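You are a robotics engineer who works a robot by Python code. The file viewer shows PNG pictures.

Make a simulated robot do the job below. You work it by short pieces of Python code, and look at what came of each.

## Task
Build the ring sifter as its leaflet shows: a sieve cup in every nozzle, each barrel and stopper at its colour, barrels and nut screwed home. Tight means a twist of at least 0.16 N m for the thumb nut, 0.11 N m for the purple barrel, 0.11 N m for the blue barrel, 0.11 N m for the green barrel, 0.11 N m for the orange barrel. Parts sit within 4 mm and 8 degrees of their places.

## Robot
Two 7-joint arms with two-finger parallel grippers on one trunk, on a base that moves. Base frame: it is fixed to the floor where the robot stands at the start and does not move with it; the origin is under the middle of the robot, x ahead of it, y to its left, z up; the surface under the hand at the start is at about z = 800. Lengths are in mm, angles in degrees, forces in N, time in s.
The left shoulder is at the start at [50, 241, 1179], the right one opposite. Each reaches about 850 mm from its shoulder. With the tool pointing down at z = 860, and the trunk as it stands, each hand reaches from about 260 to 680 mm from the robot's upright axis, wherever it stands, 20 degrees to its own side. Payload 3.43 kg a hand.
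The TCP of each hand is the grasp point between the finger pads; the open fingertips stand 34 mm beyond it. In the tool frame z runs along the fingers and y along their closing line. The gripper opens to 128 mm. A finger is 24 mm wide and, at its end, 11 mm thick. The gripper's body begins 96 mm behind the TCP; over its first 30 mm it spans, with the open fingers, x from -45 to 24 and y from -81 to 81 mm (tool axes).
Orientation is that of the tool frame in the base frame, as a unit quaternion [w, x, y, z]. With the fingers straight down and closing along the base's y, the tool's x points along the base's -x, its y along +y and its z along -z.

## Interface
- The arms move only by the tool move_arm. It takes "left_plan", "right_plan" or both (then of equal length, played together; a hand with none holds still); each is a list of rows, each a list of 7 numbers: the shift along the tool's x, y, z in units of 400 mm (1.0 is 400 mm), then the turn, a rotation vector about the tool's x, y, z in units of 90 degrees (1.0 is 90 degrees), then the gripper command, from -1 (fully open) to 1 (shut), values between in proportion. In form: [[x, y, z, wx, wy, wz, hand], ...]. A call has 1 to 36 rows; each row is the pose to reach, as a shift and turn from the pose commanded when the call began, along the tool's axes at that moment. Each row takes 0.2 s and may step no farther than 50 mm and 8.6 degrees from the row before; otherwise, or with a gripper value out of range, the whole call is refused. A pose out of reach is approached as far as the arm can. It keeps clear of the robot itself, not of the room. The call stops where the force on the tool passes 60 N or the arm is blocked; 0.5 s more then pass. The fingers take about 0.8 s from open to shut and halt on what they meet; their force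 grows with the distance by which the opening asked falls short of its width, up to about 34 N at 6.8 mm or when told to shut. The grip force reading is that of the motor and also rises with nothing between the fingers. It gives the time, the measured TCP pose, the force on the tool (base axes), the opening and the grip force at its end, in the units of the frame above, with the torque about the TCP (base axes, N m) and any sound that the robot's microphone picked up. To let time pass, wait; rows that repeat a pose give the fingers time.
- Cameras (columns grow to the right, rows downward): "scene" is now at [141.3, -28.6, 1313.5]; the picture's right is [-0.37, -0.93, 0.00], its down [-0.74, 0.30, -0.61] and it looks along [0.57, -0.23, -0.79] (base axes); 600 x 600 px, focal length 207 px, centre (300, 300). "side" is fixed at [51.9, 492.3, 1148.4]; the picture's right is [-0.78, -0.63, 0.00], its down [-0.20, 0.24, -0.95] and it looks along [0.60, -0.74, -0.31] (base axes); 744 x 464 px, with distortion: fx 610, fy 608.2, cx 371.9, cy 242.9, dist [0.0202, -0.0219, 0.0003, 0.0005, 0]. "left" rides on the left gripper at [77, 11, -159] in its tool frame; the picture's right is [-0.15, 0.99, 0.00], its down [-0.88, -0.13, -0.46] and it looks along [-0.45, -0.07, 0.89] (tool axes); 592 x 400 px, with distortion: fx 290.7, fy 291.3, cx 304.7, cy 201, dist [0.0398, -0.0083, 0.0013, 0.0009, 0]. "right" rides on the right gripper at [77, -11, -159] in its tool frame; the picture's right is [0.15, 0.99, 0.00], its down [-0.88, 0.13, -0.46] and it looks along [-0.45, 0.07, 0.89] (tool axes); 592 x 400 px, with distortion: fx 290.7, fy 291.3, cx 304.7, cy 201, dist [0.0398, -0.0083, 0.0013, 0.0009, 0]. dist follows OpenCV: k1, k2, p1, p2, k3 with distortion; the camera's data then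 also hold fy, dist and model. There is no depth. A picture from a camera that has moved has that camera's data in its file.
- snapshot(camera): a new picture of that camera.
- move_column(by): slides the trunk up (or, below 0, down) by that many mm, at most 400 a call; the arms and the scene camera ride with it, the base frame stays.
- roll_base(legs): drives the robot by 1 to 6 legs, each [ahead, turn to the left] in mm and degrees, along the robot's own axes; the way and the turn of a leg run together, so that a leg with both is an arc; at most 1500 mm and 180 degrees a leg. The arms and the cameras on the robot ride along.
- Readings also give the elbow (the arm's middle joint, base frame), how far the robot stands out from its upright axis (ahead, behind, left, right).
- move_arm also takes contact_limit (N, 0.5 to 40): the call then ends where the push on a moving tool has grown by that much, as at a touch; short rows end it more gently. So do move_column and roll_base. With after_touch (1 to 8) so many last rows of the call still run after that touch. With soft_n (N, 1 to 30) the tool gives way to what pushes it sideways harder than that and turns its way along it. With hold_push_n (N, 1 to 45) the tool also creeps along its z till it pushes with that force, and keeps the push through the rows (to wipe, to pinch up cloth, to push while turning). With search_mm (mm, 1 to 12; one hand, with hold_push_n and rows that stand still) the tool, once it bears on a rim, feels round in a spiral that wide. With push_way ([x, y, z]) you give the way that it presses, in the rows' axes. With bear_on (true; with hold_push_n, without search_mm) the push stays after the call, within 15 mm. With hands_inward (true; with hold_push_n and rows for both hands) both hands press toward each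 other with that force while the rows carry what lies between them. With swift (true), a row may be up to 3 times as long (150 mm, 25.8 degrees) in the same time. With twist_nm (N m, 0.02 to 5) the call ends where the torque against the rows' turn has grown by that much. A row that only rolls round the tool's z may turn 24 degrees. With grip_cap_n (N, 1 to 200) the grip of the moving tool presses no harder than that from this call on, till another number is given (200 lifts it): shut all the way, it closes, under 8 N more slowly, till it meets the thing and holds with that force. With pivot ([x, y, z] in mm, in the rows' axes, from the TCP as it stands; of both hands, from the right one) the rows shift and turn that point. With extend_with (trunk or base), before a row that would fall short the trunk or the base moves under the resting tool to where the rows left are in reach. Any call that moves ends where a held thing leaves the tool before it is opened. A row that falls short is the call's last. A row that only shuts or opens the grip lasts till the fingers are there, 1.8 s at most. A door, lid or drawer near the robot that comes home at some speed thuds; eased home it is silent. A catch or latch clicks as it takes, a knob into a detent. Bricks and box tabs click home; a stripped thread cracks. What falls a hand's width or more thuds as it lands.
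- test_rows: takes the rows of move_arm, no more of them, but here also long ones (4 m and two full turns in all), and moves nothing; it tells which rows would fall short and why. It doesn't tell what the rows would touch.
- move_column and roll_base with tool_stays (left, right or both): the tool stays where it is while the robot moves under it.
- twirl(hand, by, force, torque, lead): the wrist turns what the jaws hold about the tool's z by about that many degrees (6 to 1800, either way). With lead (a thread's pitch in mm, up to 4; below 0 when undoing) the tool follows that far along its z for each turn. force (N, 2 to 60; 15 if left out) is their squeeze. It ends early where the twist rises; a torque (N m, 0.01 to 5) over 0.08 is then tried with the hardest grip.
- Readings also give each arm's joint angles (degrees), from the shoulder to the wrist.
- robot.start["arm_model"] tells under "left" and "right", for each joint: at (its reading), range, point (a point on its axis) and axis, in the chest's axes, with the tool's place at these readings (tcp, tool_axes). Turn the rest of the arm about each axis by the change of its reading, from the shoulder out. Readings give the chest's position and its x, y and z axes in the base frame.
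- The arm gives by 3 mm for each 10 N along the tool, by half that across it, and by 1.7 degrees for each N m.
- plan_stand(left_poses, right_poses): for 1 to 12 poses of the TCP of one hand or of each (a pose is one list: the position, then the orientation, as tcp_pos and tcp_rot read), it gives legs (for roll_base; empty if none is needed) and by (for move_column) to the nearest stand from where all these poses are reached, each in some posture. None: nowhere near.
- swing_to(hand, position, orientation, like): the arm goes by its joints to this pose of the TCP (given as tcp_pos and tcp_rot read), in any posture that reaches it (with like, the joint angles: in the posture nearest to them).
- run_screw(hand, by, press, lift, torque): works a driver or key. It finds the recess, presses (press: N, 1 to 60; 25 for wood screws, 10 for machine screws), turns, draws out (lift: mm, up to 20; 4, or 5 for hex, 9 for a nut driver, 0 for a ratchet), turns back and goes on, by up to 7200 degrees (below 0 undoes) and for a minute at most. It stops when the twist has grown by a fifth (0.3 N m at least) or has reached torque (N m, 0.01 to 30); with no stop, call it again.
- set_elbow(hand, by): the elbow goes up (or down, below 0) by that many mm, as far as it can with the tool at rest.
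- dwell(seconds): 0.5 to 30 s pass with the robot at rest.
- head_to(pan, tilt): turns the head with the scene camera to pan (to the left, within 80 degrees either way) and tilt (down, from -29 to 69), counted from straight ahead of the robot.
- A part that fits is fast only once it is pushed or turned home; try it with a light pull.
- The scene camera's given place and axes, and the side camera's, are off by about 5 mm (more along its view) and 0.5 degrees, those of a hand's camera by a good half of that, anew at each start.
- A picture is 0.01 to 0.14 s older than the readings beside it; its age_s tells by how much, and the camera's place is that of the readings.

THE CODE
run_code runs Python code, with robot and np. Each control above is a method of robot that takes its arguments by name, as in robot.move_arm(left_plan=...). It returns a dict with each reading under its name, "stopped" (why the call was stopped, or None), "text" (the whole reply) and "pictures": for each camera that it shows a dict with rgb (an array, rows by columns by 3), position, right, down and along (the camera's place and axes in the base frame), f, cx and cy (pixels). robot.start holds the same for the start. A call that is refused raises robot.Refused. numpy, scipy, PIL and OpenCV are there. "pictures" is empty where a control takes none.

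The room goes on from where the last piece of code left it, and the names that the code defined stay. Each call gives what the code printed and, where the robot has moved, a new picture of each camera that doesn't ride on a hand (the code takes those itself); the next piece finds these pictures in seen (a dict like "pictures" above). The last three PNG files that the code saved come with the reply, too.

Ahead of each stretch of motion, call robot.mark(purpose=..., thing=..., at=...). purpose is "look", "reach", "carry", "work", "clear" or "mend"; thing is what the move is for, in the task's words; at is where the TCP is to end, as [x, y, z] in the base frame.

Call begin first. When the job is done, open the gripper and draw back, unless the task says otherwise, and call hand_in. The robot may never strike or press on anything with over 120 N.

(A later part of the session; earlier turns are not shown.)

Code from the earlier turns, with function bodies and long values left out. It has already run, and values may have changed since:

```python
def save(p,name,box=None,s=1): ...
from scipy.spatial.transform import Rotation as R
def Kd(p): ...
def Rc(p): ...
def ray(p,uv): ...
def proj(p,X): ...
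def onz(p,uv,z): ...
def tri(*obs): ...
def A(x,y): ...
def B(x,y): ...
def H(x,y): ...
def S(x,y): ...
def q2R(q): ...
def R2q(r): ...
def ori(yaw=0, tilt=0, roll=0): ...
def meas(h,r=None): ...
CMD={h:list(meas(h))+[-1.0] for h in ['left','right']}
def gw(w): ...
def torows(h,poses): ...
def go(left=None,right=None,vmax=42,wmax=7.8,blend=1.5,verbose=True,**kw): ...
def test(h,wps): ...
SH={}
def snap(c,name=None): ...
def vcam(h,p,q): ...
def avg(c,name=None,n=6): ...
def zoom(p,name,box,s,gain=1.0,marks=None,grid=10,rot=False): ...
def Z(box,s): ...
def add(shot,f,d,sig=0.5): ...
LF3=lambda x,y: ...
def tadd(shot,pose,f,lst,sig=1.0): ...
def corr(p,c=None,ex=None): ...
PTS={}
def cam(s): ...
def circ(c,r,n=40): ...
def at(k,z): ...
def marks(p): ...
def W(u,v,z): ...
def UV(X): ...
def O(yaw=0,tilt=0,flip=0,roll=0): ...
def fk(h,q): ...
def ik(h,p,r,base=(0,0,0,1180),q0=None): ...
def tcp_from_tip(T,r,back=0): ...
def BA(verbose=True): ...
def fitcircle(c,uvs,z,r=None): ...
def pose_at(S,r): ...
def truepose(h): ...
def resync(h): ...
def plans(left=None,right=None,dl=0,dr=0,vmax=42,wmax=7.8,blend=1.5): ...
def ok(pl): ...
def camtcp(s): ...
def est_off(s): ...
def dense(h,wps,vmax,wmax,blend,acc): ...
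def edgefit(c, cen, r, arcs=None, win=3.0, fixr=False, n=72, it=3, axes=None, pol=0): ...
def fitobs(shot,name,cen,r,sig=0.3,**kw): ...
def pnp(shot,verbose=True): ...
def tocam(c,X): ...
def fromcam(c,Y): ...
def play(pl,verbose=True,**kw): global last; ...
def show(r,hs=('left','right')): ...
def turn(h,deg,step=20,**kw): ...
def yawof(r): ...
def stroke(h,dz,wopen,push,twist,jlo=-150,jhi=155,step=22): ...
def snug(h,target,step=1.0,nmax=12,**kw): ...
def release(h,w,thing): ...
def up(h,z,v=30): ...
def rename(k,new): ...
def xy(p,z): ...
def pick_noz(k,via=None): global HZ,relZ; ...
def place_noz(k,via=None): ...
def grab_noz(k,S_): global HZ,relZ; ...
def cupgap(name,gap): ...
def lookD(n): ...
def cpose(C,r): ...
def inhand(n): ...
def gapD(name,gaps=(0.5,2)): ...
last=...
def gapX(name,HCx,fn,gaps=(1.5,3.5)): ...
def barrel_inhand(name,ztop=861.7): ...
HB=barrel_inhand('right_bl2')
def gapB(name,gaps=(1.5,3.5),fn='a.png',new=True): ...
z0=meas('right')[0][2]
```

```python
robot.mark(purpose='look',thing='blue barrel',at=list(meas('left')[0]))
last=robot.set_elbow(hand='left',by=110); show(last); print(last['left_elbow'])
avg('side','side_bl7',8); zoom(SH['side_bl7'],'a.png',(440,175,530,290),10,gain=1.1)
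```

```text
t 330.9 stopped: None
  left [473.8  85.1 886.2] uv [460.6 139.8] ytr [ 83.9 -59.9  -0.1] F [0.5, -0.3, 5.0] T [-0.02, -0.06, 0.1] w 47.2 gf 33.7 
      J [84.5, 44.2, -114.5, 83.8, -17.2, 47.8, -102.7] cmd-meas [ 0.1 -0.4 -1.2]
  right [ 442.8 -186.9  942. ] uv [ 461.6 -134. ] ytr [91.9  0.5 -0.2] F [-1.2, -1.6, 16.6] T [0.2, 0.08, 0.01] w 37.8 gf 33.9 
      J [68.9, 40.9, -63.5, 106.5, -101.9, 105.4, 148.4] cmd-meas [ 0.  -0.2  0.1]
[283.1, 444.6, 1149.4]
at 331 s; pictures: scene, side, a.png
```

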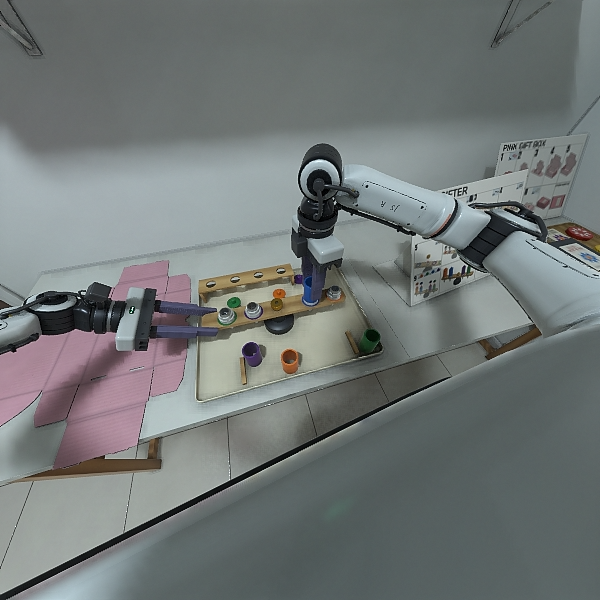

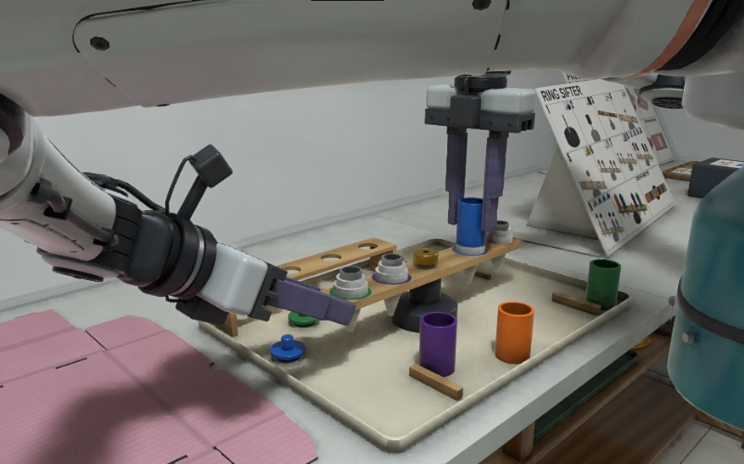

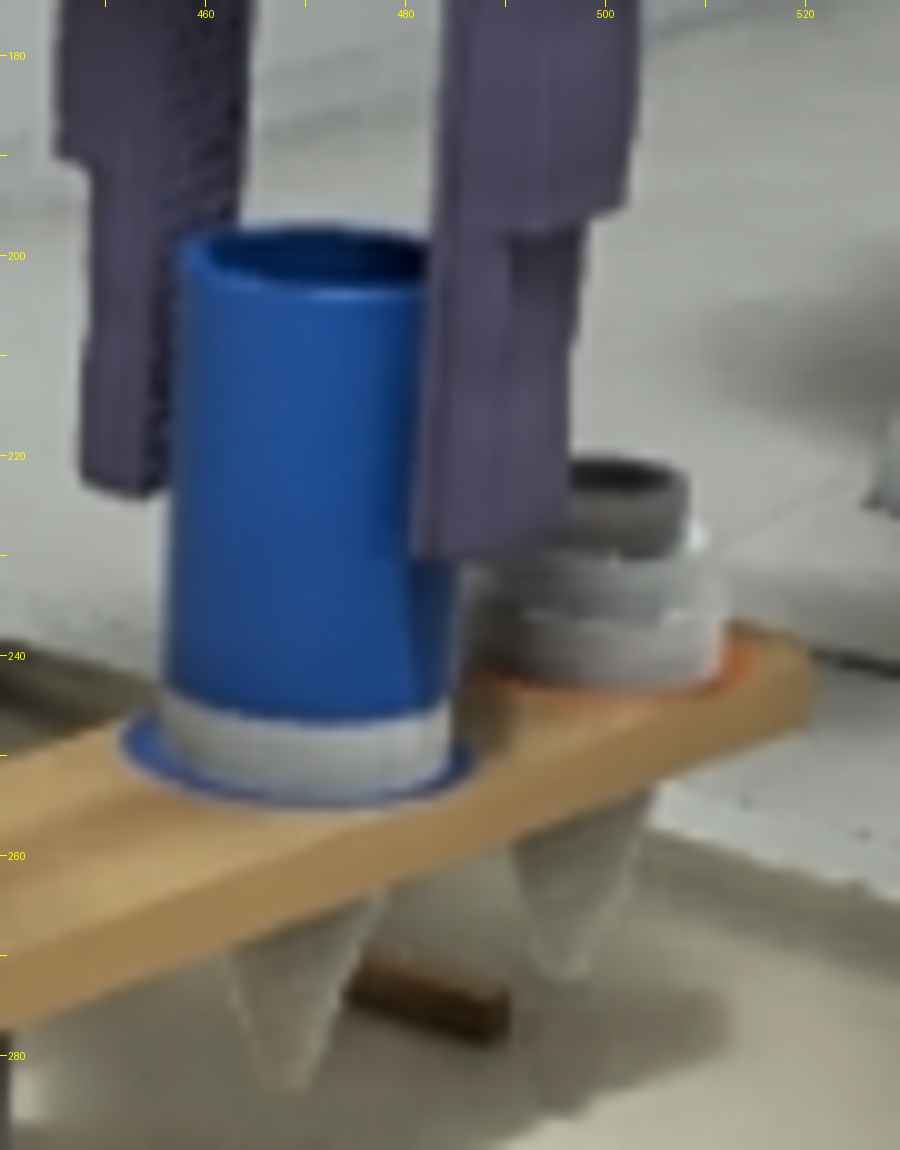

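```python
robot.mark(purpose='work',thing='blue barrel',at=list(meas('right')[0]))
def tighten(h,deg,push,n=2,hold=2,**kw):
    p,r,g=CMD[h]; rows=[(p,r*R.from_euler('z',deg*(i+1)/n,degrees=True),g) for i in range(n)]; rows+=[rows[-1]]*hold
    rr=play({h:rows},verbose=False,hold_push_n=push,**kw)
    o='left' if h=='right' else 'right'
    print('J7',rr[h+'_joint angles'][6],'z',meas(h)[0][2],'F',rr[h+'_contact_force'],'T',rr[h+'_wrist_torque'],'| other F',rr[o+'_contact_force'],'T',rr[o+'_wrist_torque'],rr['stopped'],[l for l in rr['text'].split('\n') if 'sound' in l or 'crack' in l or 'click' in l])
    return rr
rr=tighten('right',6,27,n=4,hold=1)
rr=tighten('right',6,27,n=2,hold=1)
if rr['right_wrist_torque'][2]<0.2: rr=tighten('right',6,27,n=2,hold=1)
avg('side','side_bl8',6); zoom(SH['side_bl8'],'a.png',(380,175,540,340),6,gain=1.1)
```

```text
J7 153.9 z 941.1 F [-3.4, -3.3, 27.0] T [0.09, 0.18, 0.19] | other F [0.0, 0.4, 7.4] T [0.19, 0.01, 0.08] None []
J7 159.9 z 940.8 F [-2.8, -2.4, 27.4] T [0.16, 0.26, 0.16] | other F [0.0, 0.5, 7.5] T [0.24, -0.05, 0.05] None []
J7 165.9 z 940.5 F [-2.1, -1.9, 27.0] T [0.11, 0.27, 0.18] | other F [0.6, 0.6, 7.7] T [0.24, -0.09, 0.06] None []
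at 334 s; pictures: scene, side, a.png
```

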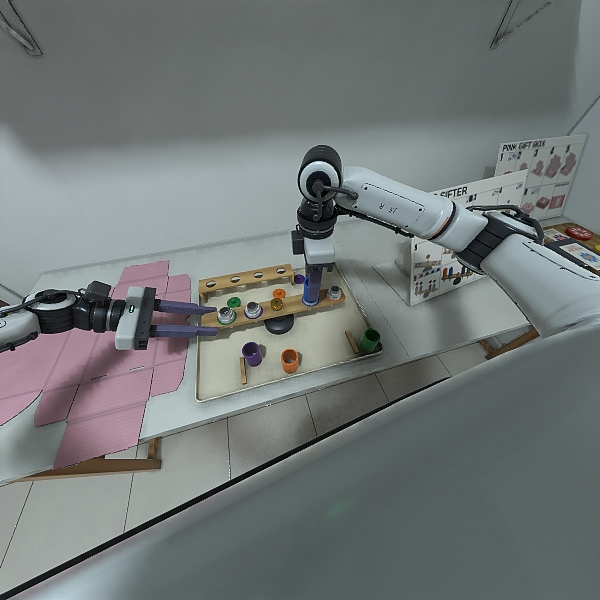

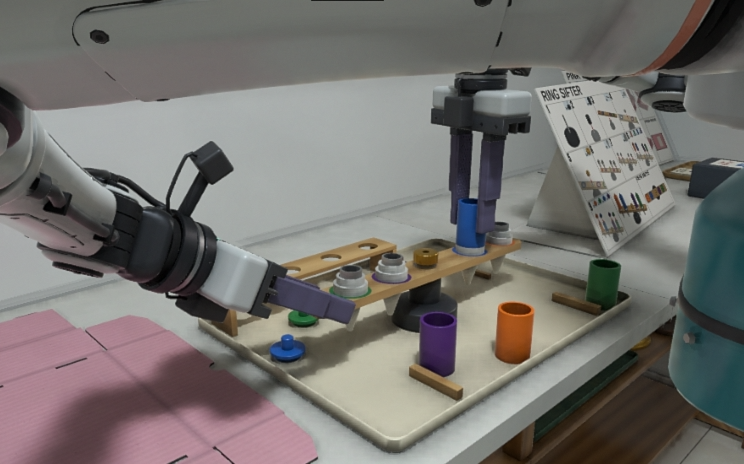

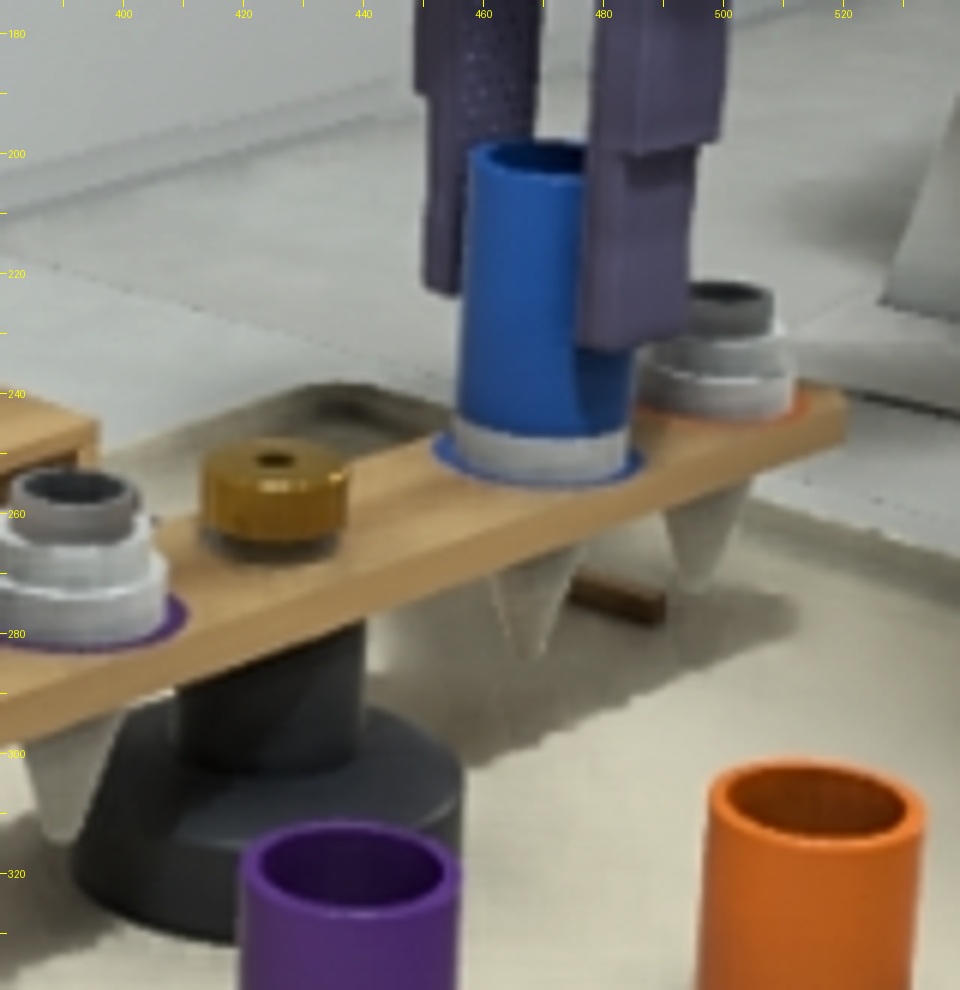

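```python
def letgo(h,w,thing,extra=0):
    p,q,g=CMD[h]; F=np.array(last[h+'_contact_force'])
    robot.mark(purpose='clear',thing=thing,at=list(p+[0,0,45]))
    p2=p+[0,0,0.27*max(F[2],0)+extra]
    play({h:[(p2,q,g),(p2,q,gw(w))]},verbose=False)
def tipz(pl,h,d=34):
    for b in pl[h]: print(UV(b[0]+b[1].apply([0,0,d])),round(yawof(b[1])),round((1-b[2])*64))
letgo('right',48,'blue barrel')
show(last)
resync('right')
p=CMD['right'][0]; y0=yawof(CMD['right'][1]); print(y0)
Rw=[(xy(p,988),ori(y0+20),gw(48),20),(W(360,-65,985),ori(190),gw(54),30),(at('orange',925),ori(225),gw(54),25),(at('orange',866),ori(240),gw(54),18)]
pl=plans(right=Rw); print(len(pl['right']),ok(pl)); tipz(pl,'right')
avg('side','side_bl9',6); zoom(SH['side_bl9'],'a.png',(380,175,540,340),6,gain=1.1)
```

```text
t 335.0 stopped: None
  left [473.6  84.7 884.7] uv [460.5 139.4] ytr [ 83.8 -60.2   0.2] F [0.6, 0.2, 1.2] T [-0.28, 0.0, -0.01] w 47.2 gf 33.8 
      J [84.6, 44.3, -114.4, 83.8, -17.0, 48.1, -102.8] cmd-meas [0.3 0.  0.3]
  right [ 443.2 -187.8  934.9] uv [ 462.1 -134.8] ytr [74.  -0.1 -0.1] F [0.4, -1.2, 0.0] T [0.01, 0.03, 0.01] w 47.7 gf 0.1 
      J [69.1, 40.9, -64.5, 106.8, -102.3, 105.2, 166.7] cmd-meas [-1.   1.7 12.9]
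73.99174048539687
25 True
[ 461.2 -134.5  907. ] 76 48
[ 461.2 -134.5  924.7] 83 48
[ 461.  -134.4  943.5] 90 48
[ 457.  -131.6  953.4] 98 48
[ 449.4 -126.4  953.6] 105 48
[ 441.3 -120.8  953.4] 113 48
[ 433.4 -115.4  953.2] 120 54
[ 425.4 -109.9  952.9] 128 54
[ 417.5 -104.5  952.7] 135 54
[409.6 -99.  952.5] 143 54
[401.5 -93.5 952.2] 151 54
[393.6 -88.1 952. ] 158 54
[385.6 -82.6 951.8] 166 54
[377.7 -77.1 951.5] 173 54
[369.6 -71.6 951.3] -179 54
[361.8 -66.2 949.8] -172 54
[354.6 -61.2 941. ] -164 54
[347.6 -56.1 927.9] -157 54
[340.7 -51.2 915.1] -149 54
[333.7 -46.2 901.9] -141 54
[328.7 -42.6 887.9] -135 54
[327.8 -42.  870.8] -130 54
[327.8 -42.  853.5] -125 54
[327.8 -42.  837.6] -121 54
[327.8 -42.  832. ] -120 54
at 335 s; pictures: scene, side, a.png
```

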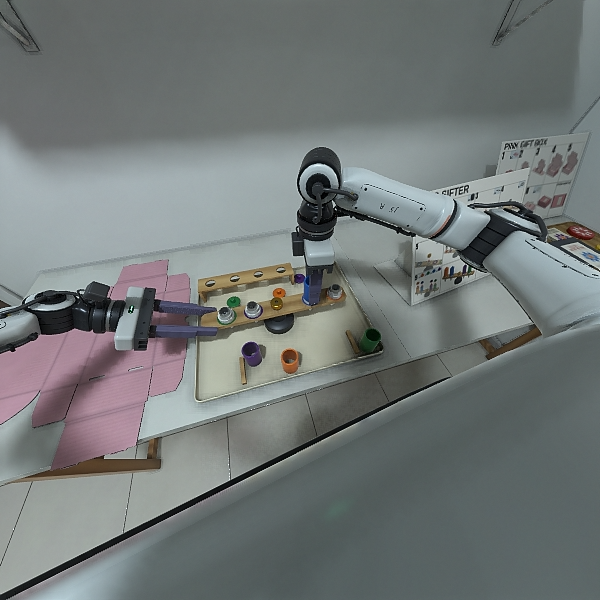

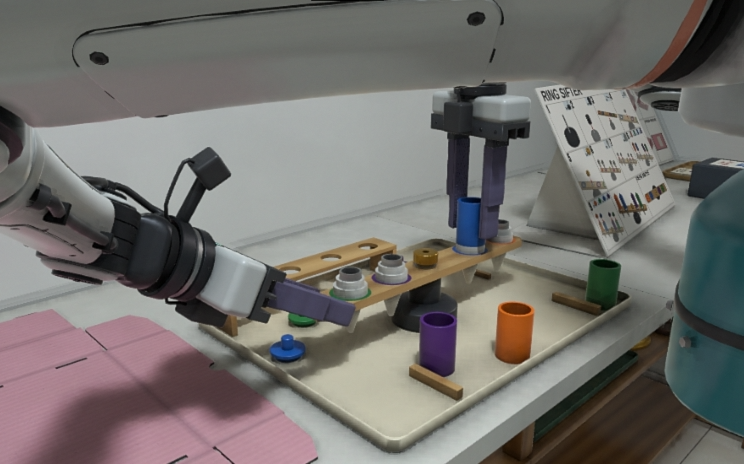

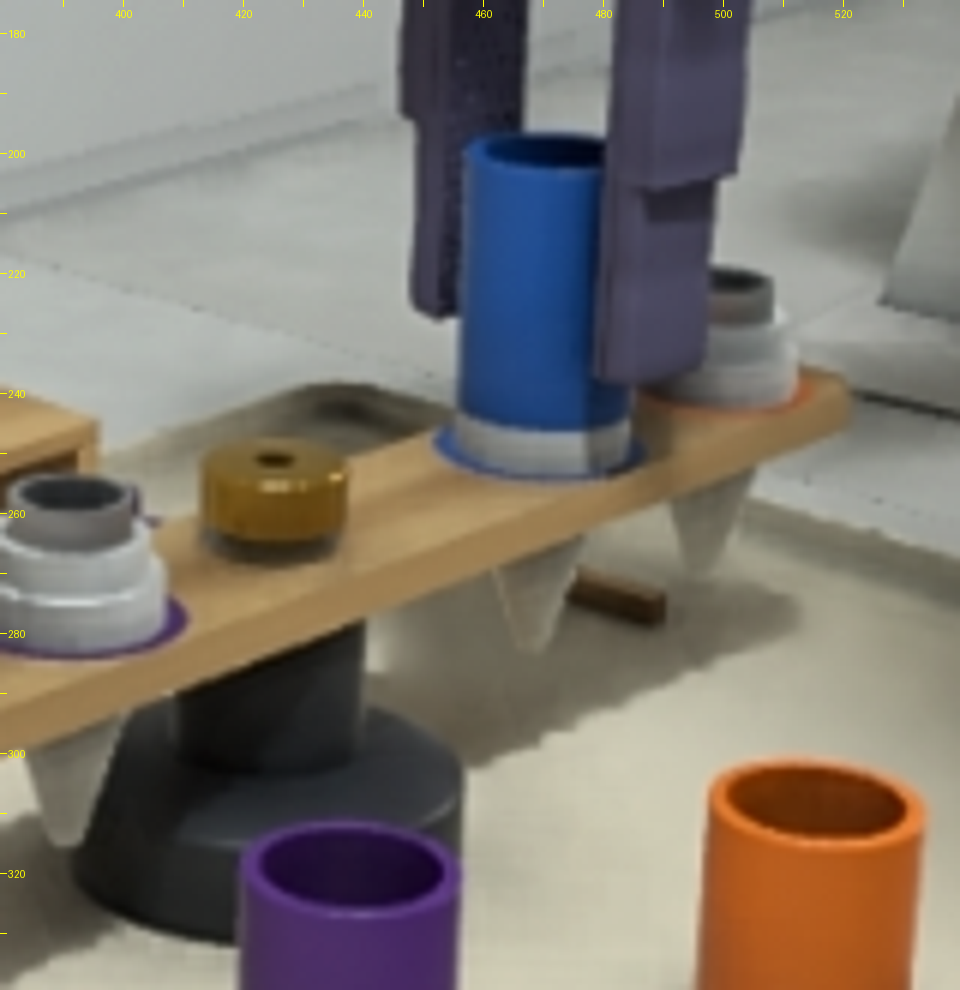

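```python
def letgo(h,w,thing,extra=0):
    p,q,g=CMD[h]; F=np.array(last[h+'_contact_force'])
    robot.mark(purpose='clear',thing=thing,at=list(p+[0,0,45]))
    p2=p+[0,0,0.42*max(F[2],0)+extra]
    play({h:[(p2,q,g),(p2,q,gw(w))]},verbose=False); resync(h)
robot.mark(purpose='reach',thing='orange barrel',at=list(at('orange',866)))
r=play(pl)
def barrel_look(name,key):
    avg('right',name,4); c=cam(name); f=edgefit(c,PTS[key],16.2,win=4); q=SH[name]['tcp'][1]
    f=edgefit(c,f[0],16.2,win=2)
    e=q.inv().apply(f[0]-camtcp(name)); print('bore',np.round(f[1:],2),'tool',e,'px',proj(c,f[0]))
    zoom(c,'a.png',(220,110,390,280),4,gain=1.2,marks=[proj(c,circ(f[0],f[1]))]); return e
e=barrel_look('right_or1','orange')
```

```text
t 340.5 stopped: None
  right [320.8 -78.8 865.9] uv [327.8 -40.8] ytr [-120.1   -0.3   -0.1] F [0.2, 0.8, 0.4] T [0.02, -0.01, 0.02] w 53.9 gf 0.0 
      J [74.7, 30.4, -89.9, 123.7, -105.2, 90.8, 33.3] cmd-meas [-0.1 -1.2  0.1]
bore [16.2  0.1 67. ] tool [-1.7  1.1  4.9] px [[305.2 194.4]]
at 341 s; pictures: scene, side, a.png
```

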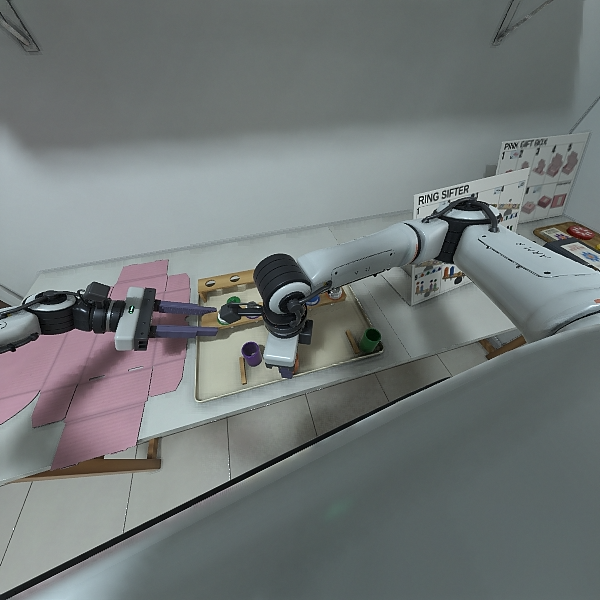

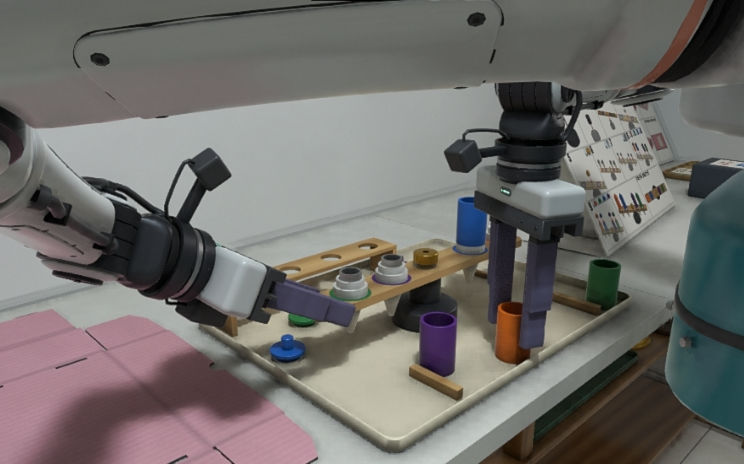

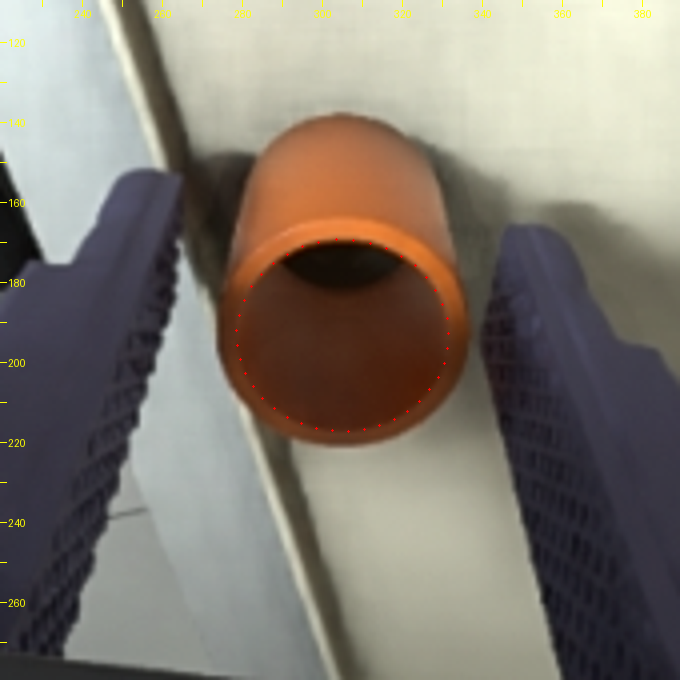

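```python
r=play({'right':[(CMD['right'][0],CMD['right'][1],1.0)]})
HB0=HB.copy(); HB=barrel_inhand('right_or2',861.6)
NO=W(461.0,-198.6,0); p=CMD['right'][0]
Rw=[(xy(p,925),ori(265),None,30),(W(375,-150,968),ori(320),None,30),(W(420,-196,975),ori(355),None,25),(xy(NO,974),ori(378),None,20),(xy(NO,957),ori(392),None,8)]
pl=plans(right=Rw); good=ok(pl); print(len(pl['right']),good); tipz(pl,'right',62)
if good:
    robot.mark(purpose='carry',thing='orange barrel',at=list(xy(NO,957)))
    r=play(pl); c,ch=gapB('right_or3')
    avg('side','side_or3',6); zoom(SH['side_or3'],'b.png',(450,175,540,275),10,gain=1.1)
```

```text
t 341.5 stopped: None
  right [320.8 -78.8 866. ] uv [327.8 -40.8] ytr [-120.1   -0.3   -0.1] F [-0.3, -0.4, 0.0] T [0.01, -0.02, -0.05] w 37.8 gf 34.1 
      J [74.7, 30.4, -89.9, 123.8, -105.3, 90.8, 33.3] cmd-meas [-0.1 -1.2  0. ]
bore [16.2  0.1 69. ] tool [-1.6  0.1  4.9] px [[303.5 194.1]] cam [ -0.7  -4.2 177.7]
22 True
[327.8 -42.  809.8] -118 0
[327.8 -42.  826.1] -111 0
[327.8 -42.  843.8] -103 0
[328.8 -44.4 859.9] -96 0
[333.8 -55.7 868.5] -88 0
[340.2 -70.4 874.3] -81 0
[346.8 -85.4 880.3] -73 0
[ 353.2 -100.1  886.1] -65 0
[ 359.8 -115.1  892.1] -58 0
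[ 366.2 -129.8  898. ] -50 0
[ 372.8 -144.3  903.6] -43 0
[ 381.3 -156.4  906.9] -35 0
[ 390.9 -166.2  908.5] -28 0
[ 400.7 -176.3  910. ] -20 0
[ 410.3 -186.1  911.5] -13 0
[ 420.9 -194.3  912.7] -5 0
[ 433.6 -196.9  912.7] 3 0
[ 446.9 -197.7  912.3] 10 0
[ 458.2 -198.4  910.7] 18 0
[ 461.  -198.6  904.6] 24 0
[ 461.  -198.6  897.5] 30 0
[ 461.  -198.6  895. ] 32 0
t 346.2 stopped: None
  right [ 434.7 -252.   956.3] uv [ 461.1 -199.6] ytr [31.9 -0.2 -0.2] F [0.7, 0.1, 0.2] T [0.01, 0.0, -0.02] w 37.8 gf 33.9 
      J [84.6, 54.4, -80.4, 109.2, -91.2, 96.2, -157.4] cmd-meas [-0.   1.   0.7]
right_or3 top [16.2  0.1 27. ] [-0.1 -0.   0. ] [ 461.3 -198.7  951. ]
1.5 ring [  0.4   0.2 -75.7] 0.09 collar [ -0.1   0.1 -75.7] 0.06 cup [  0.4   0.8 -52.1] 0.09
3.5 ring [  0.7   0.5 -77.7] 0.13 collar [  0.2   0.5 -77.7] 0.01 cup [  0.9   1.5 -54.1] 0.08
at 346 s; pictures: scene, side, a.png, b.png
```

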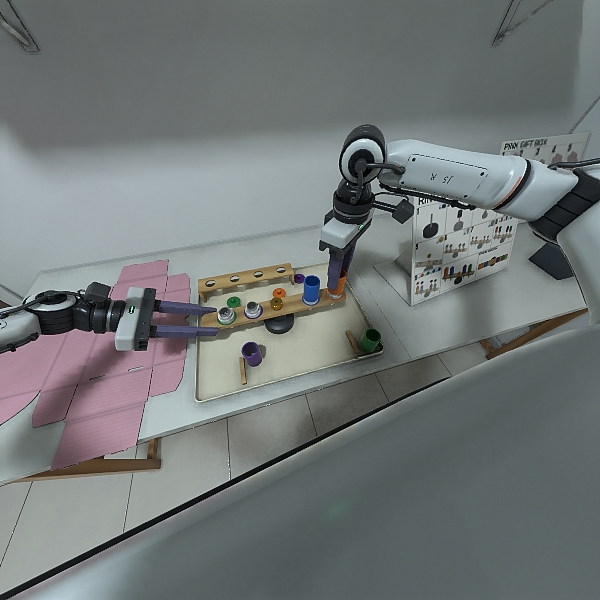

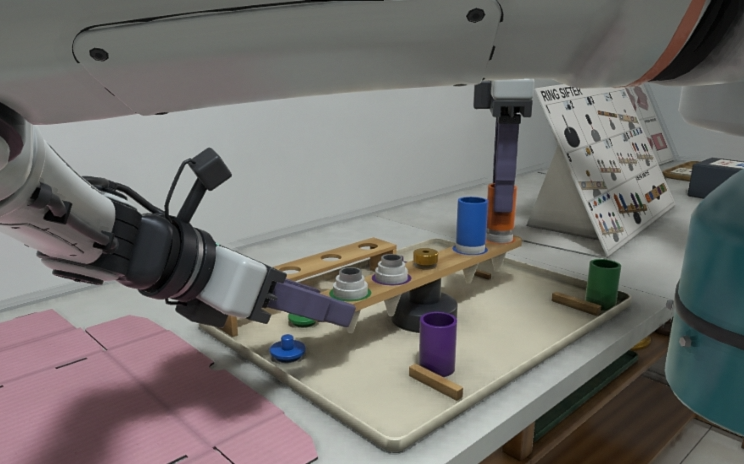

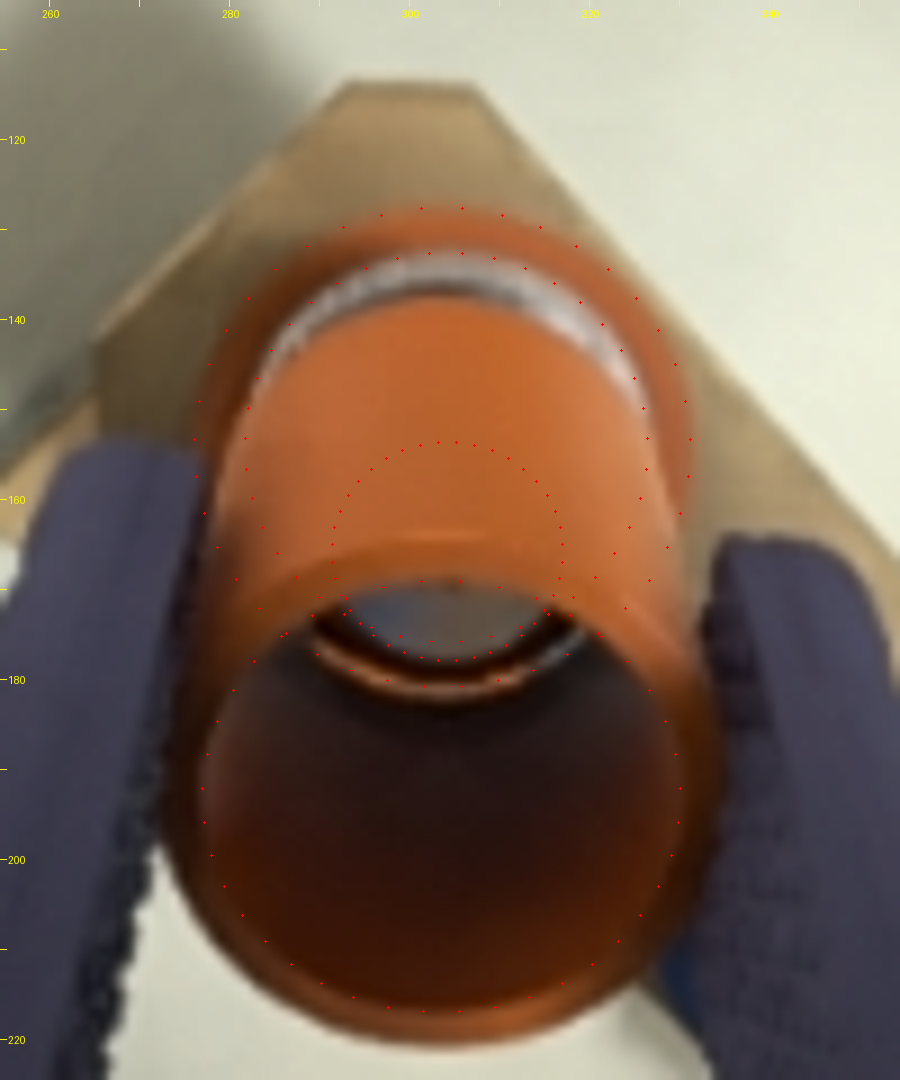

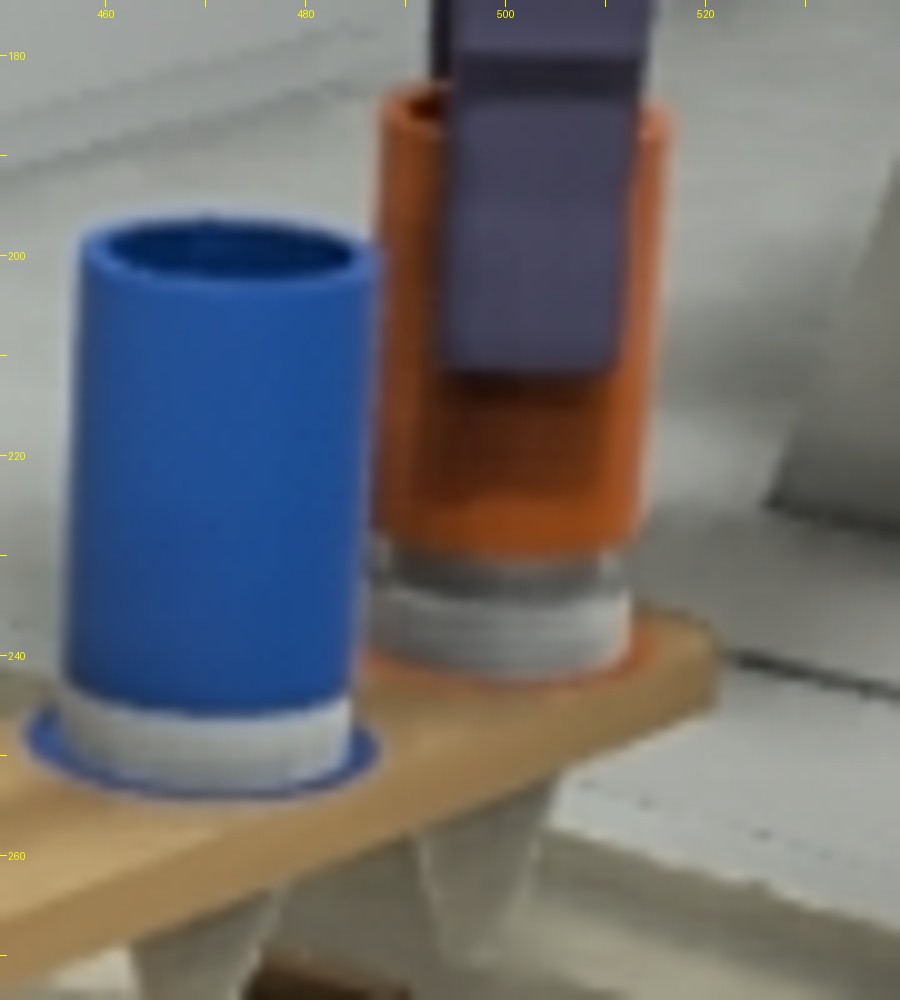

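```python
robot.mark(purpose='work',thing='orange barrel',at=list(meas('right')[0]-[0,0,5]))
p,q,g=CMD['right']
r=play({'right':[(p+W(0.1,0.2,-d),q,1.0) for d in (1.5,3,4.5,6)]},contact_limit=3,verbose=False)
z0=meas('right')[0][2]; print(z0,r['stopped'],r['right_contact_force'])
j7=last['right_joint angles'][6]
try: r=turn('right',163-j7,step=21,hold_push_n=7,twist_nm=0.3,pivot=[-0.7,0,0])
except robot.Refused as ex:
    print(ex); r=turn('right',163-j7,step=21,hold_push_n=7,twist_nm=0.3)
print('sank',z0-meas('right')[0][2]); show(last,('left',))
avg('side','side_or4',6); zoom(SH['side_or4'],'b.png',(450,175,540,275),10,gain=1.1)
c,ch=gapB('right_or4',gaps=(-4,))
```

```text
952.3 stopped in row 4 (right hand): the force on the tool changed by as much as was asked; the commanded pose now lies on the row's line, as far along as the tool got [-0.2, 0.6, 0.7]
t 351.2 stopped: None
  right [ 436.8 -250.1  949.6] uv [ 463.  -197.4] ytr [71.2  0.2  0. ] F [-0.1, -0.8, 7.4] T [0.02, 0.02, 0.01] w 37.8 gf 34.4 
      J [74.8, 53.0, -69.3, 108.9, -95.7, 100.9, 162.5] cmd-meas [0. 0. 0.]
sank 2.699999999999932
t 351.2 stopped: None
  left [473.5  84.5 885.3] uv [460.4 139.2] ytr [ 83.8 -59.7  -0.1] F [0.1, 0.4, 2.8] T [0.18, -0.06, 0.04] w 47.2 gf 34.3 
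      J [85.1, 44.2, -114.9, 84.0, -17.1, 47.7, -102.6] cmd-meas [ 0.4  0.2 -0.3]
right_or4 top [16.2  0.1 24. ] [-0.1 -0.   0. ] [ 462.1 -196.6  944.8]
-4 ring [  0.1   0.3 -70.2] 0.09 collar [  0.2   0.4 -70.2] 0.06 cup [ -0.    1.3 -46.6] 0.08
at 351 s; pictures: scene, side, b.png, a.png
```

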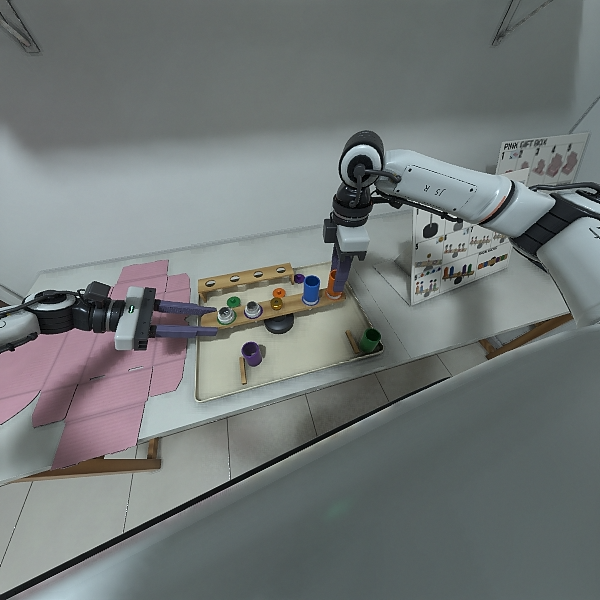

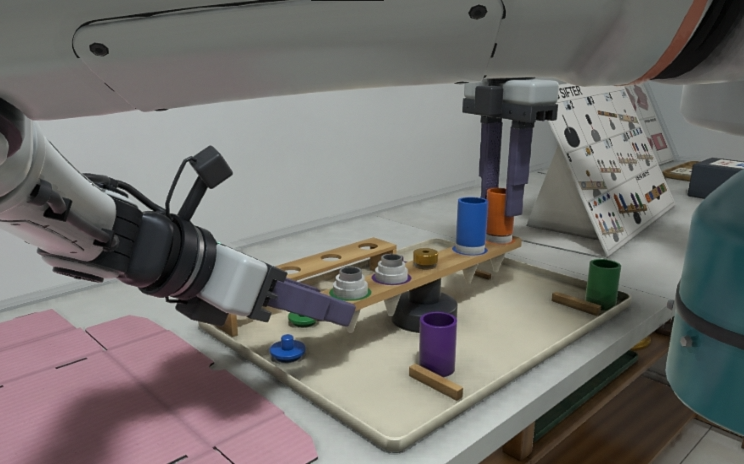

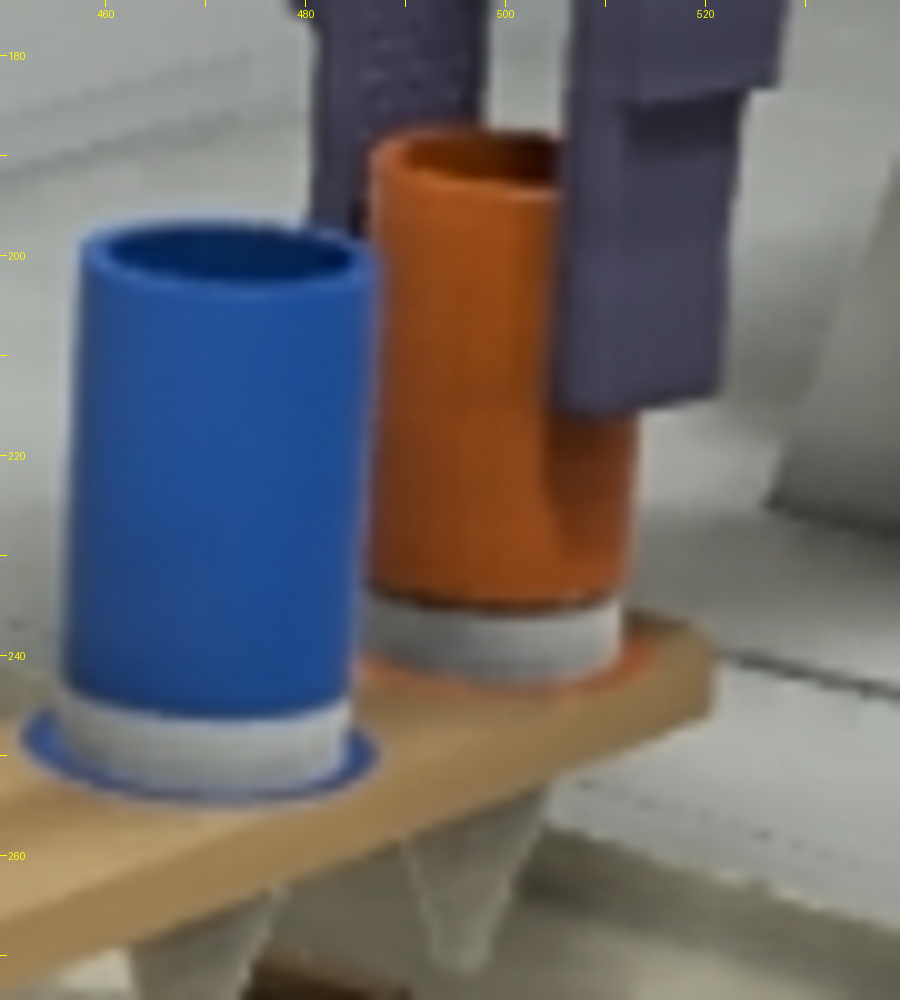

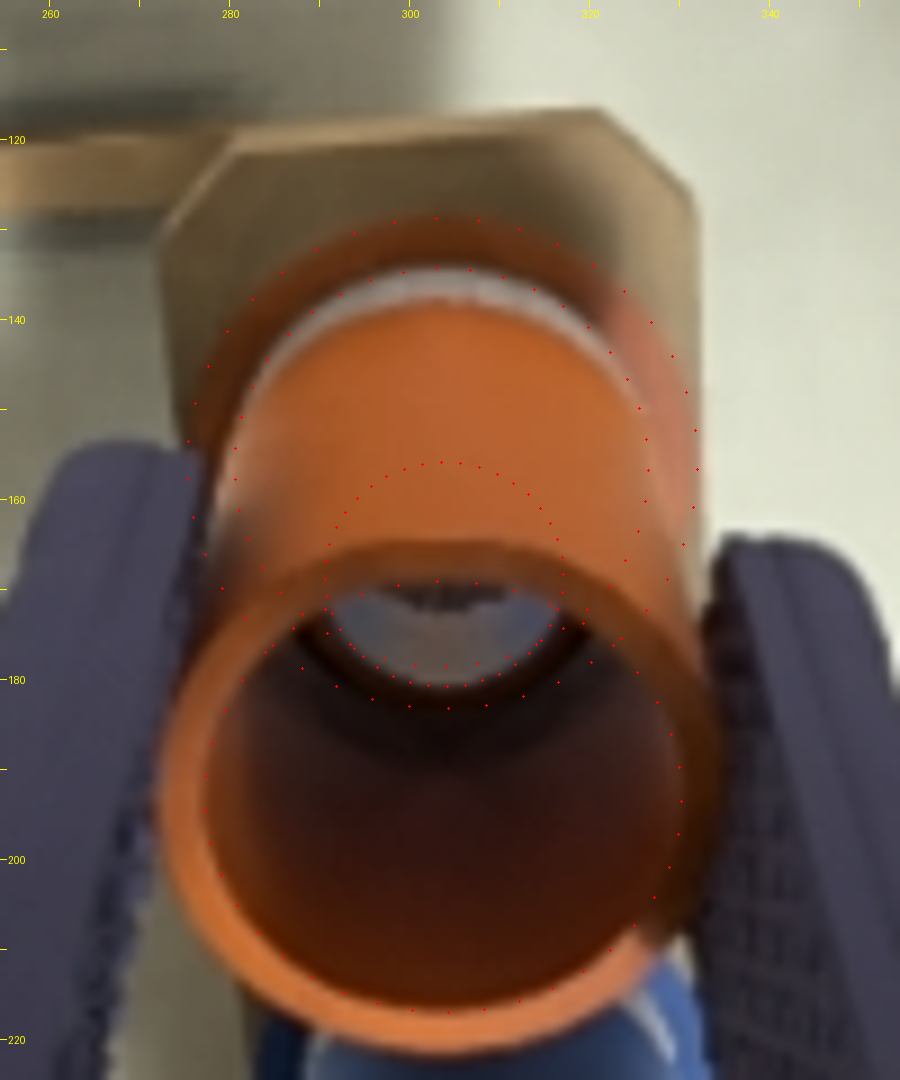

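```python
def stroke2(h,back,fwd,push,wopen=47,step=20):
    p,r,g=CMD[h]; r=ori(yawof(r)); F=np.array(last[h+'_contact_force']); dz=0.45*max(F[2],0); p2=p+np.r_[0.12*F[:2],dz]
    n=int(np.ceil(back/23.5))
    rows=[(p+[0,0,dz],CMD[h][1],1.0),(p+[0,0,dz],CMD[h][1],gw(wopen))]
    rows+=[(p2,r*R.from_euler('z',a,degrees=True),gw(wopen)) for a in np.linspace(0,-back,n+1)[1:]]
    rows+=[(p2,rows[-1][1],1.0)]
    play({h:rows},verbose=False)
    j7=last[h+'_joint angles'][6]; z0=meas(h)[0][2]
    rr=turn(h,fwd,step=step,hold_push_n=push,twist_nm=0.3)
    print('   turned',last[h+'_joint angles'][6]-j7,'sank',z0-meas(h)[0][2]); return rr
r=stroke2('right',230,175,13)
show(last,('left',))
avg('side','side_or5',6); zoom(SH['side_or5'],'b.png',(450,175,540,275),10,gain=1.1)
```

```text
t 357.9 stopped: None
  right [ 436.  -250.7  944.2] uv [ 462.3 -198.1] ytr [126.4   0.3  -0.3] F [-0.4, 0.3, 11.5] T [0.23, -0.01, -0.01] w 37.6 gf 33.6 
      J [71.6, 52.8, -66.5, 109.1, -97.4, 101.3, 106.8] cmd-meas [0. 0. 0.]
   turned 174.39999999999998 sank 4.899999999999977
t 357.9 stopped: None
  left [473.   84.1 888.1] uv [460.  138.7] ytr [ 83.3 -59.7  -0.4] F [0.3, 0.5, 5.0] T [0.23, -0.01, 0.0] w 47.2 gf 33.8 
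      J [85.1, 44.1, -114.9, 83.9, -17.1, 47.8, -102.7] cmd-meas [ 0.9  0.6 -3.1]
at 358 s; pictures: scene, side, b.png
```

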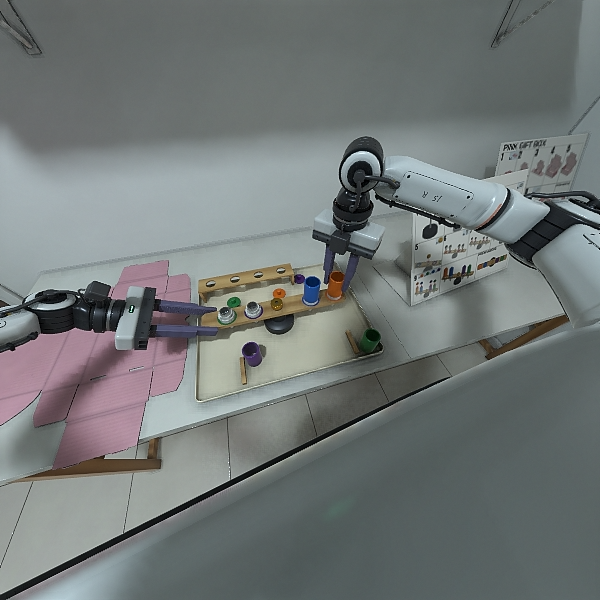

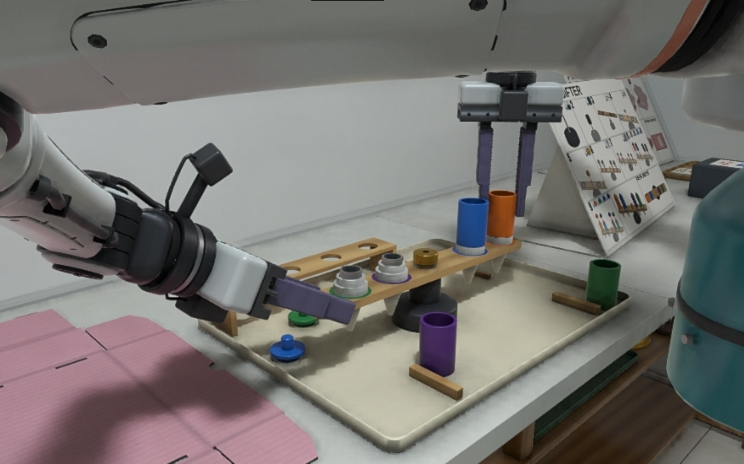

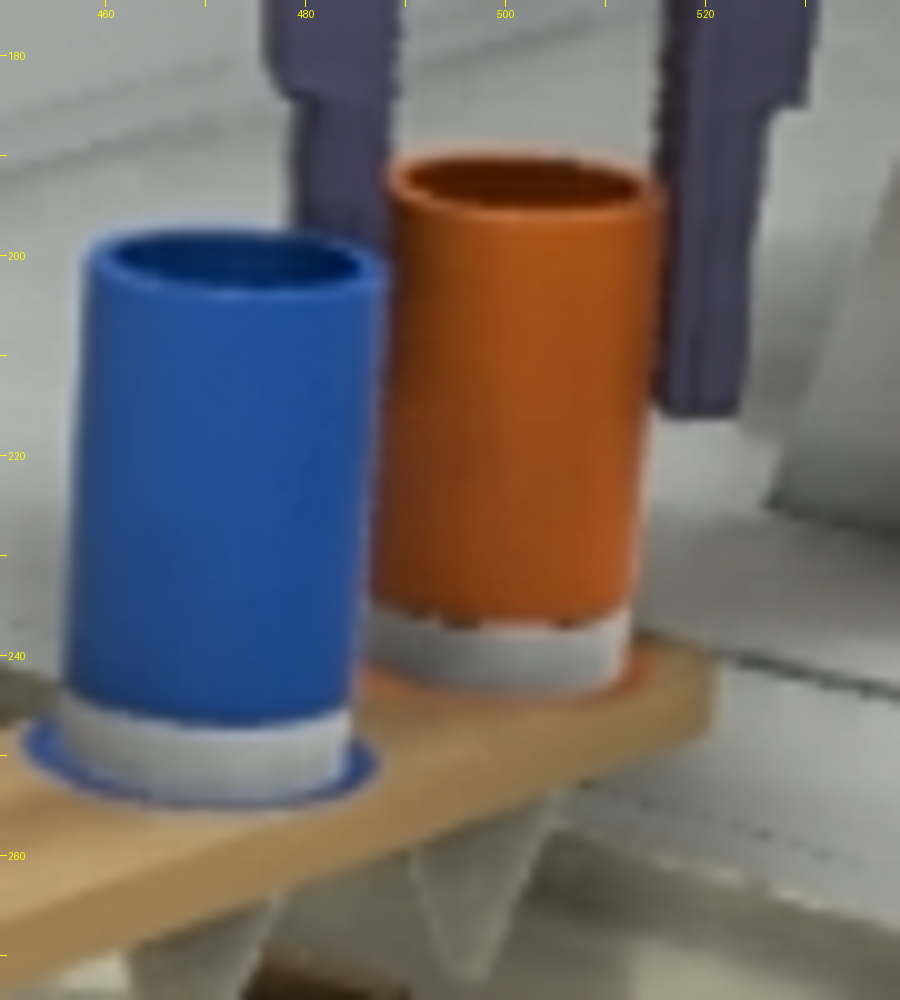

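```python
rr=tighten('right',48,25,n=6,hold=1,twist_nm=0.3)
rr=tighten('right',min(12,168.5-rr['right_joint angles'][6]),25,n=2,hold=1,twist_nm=0.3)
show(last)
avg('side','side_or6',6); zoom(SH['side_or6'],'b.png',(380,175,540,340),6,gain=1.1)
```

```text
J7 154.6 z 941.5 F [-2.0, -5.2, 22.9] T [0.09, 0.13, 0.04] | other F [0.0, 1.5, 12.2] T [0.08, -0.03, 0.01] None []
J7 165.9 z 939.9 F [-1.7, -5.3, 23.9] T [0.1, 0.29, 0.1] | other F [-1.0, 1.7, 12.8] T [0.11, -0.04, 0.02] None []
t 360.5 stopped: None
  left [473.4  84.5 891.9] uv [460.3 139.2] ytr [ 82.8 -60.1  -1.1] F [-1.0, 1.7, 12.8] T [0.11, -0.04, 0.02] w 47.2 gf 34.1 
      J [85.2, 44.3, -114.7, 84.0, -16.9, 47.9, -102.8] cmd-meas [ 0.5  0.2 -6.9]
  right [ 434.6 -253.7  939.9] uv [ 461.2 -201.3] ytr [66.7  0.3 -0. ] F [-1.7, -5.3, 23.9] T [0.1, 0.29, 0.1] w 37.5 gf 33.5 
      J [68.4, 52.2, -63.5, 108.8, -99.4, 102.4, 165.9] cmd-meas [0. 0. 0.]
at 360 s; pictures: scene, side, b.png
```

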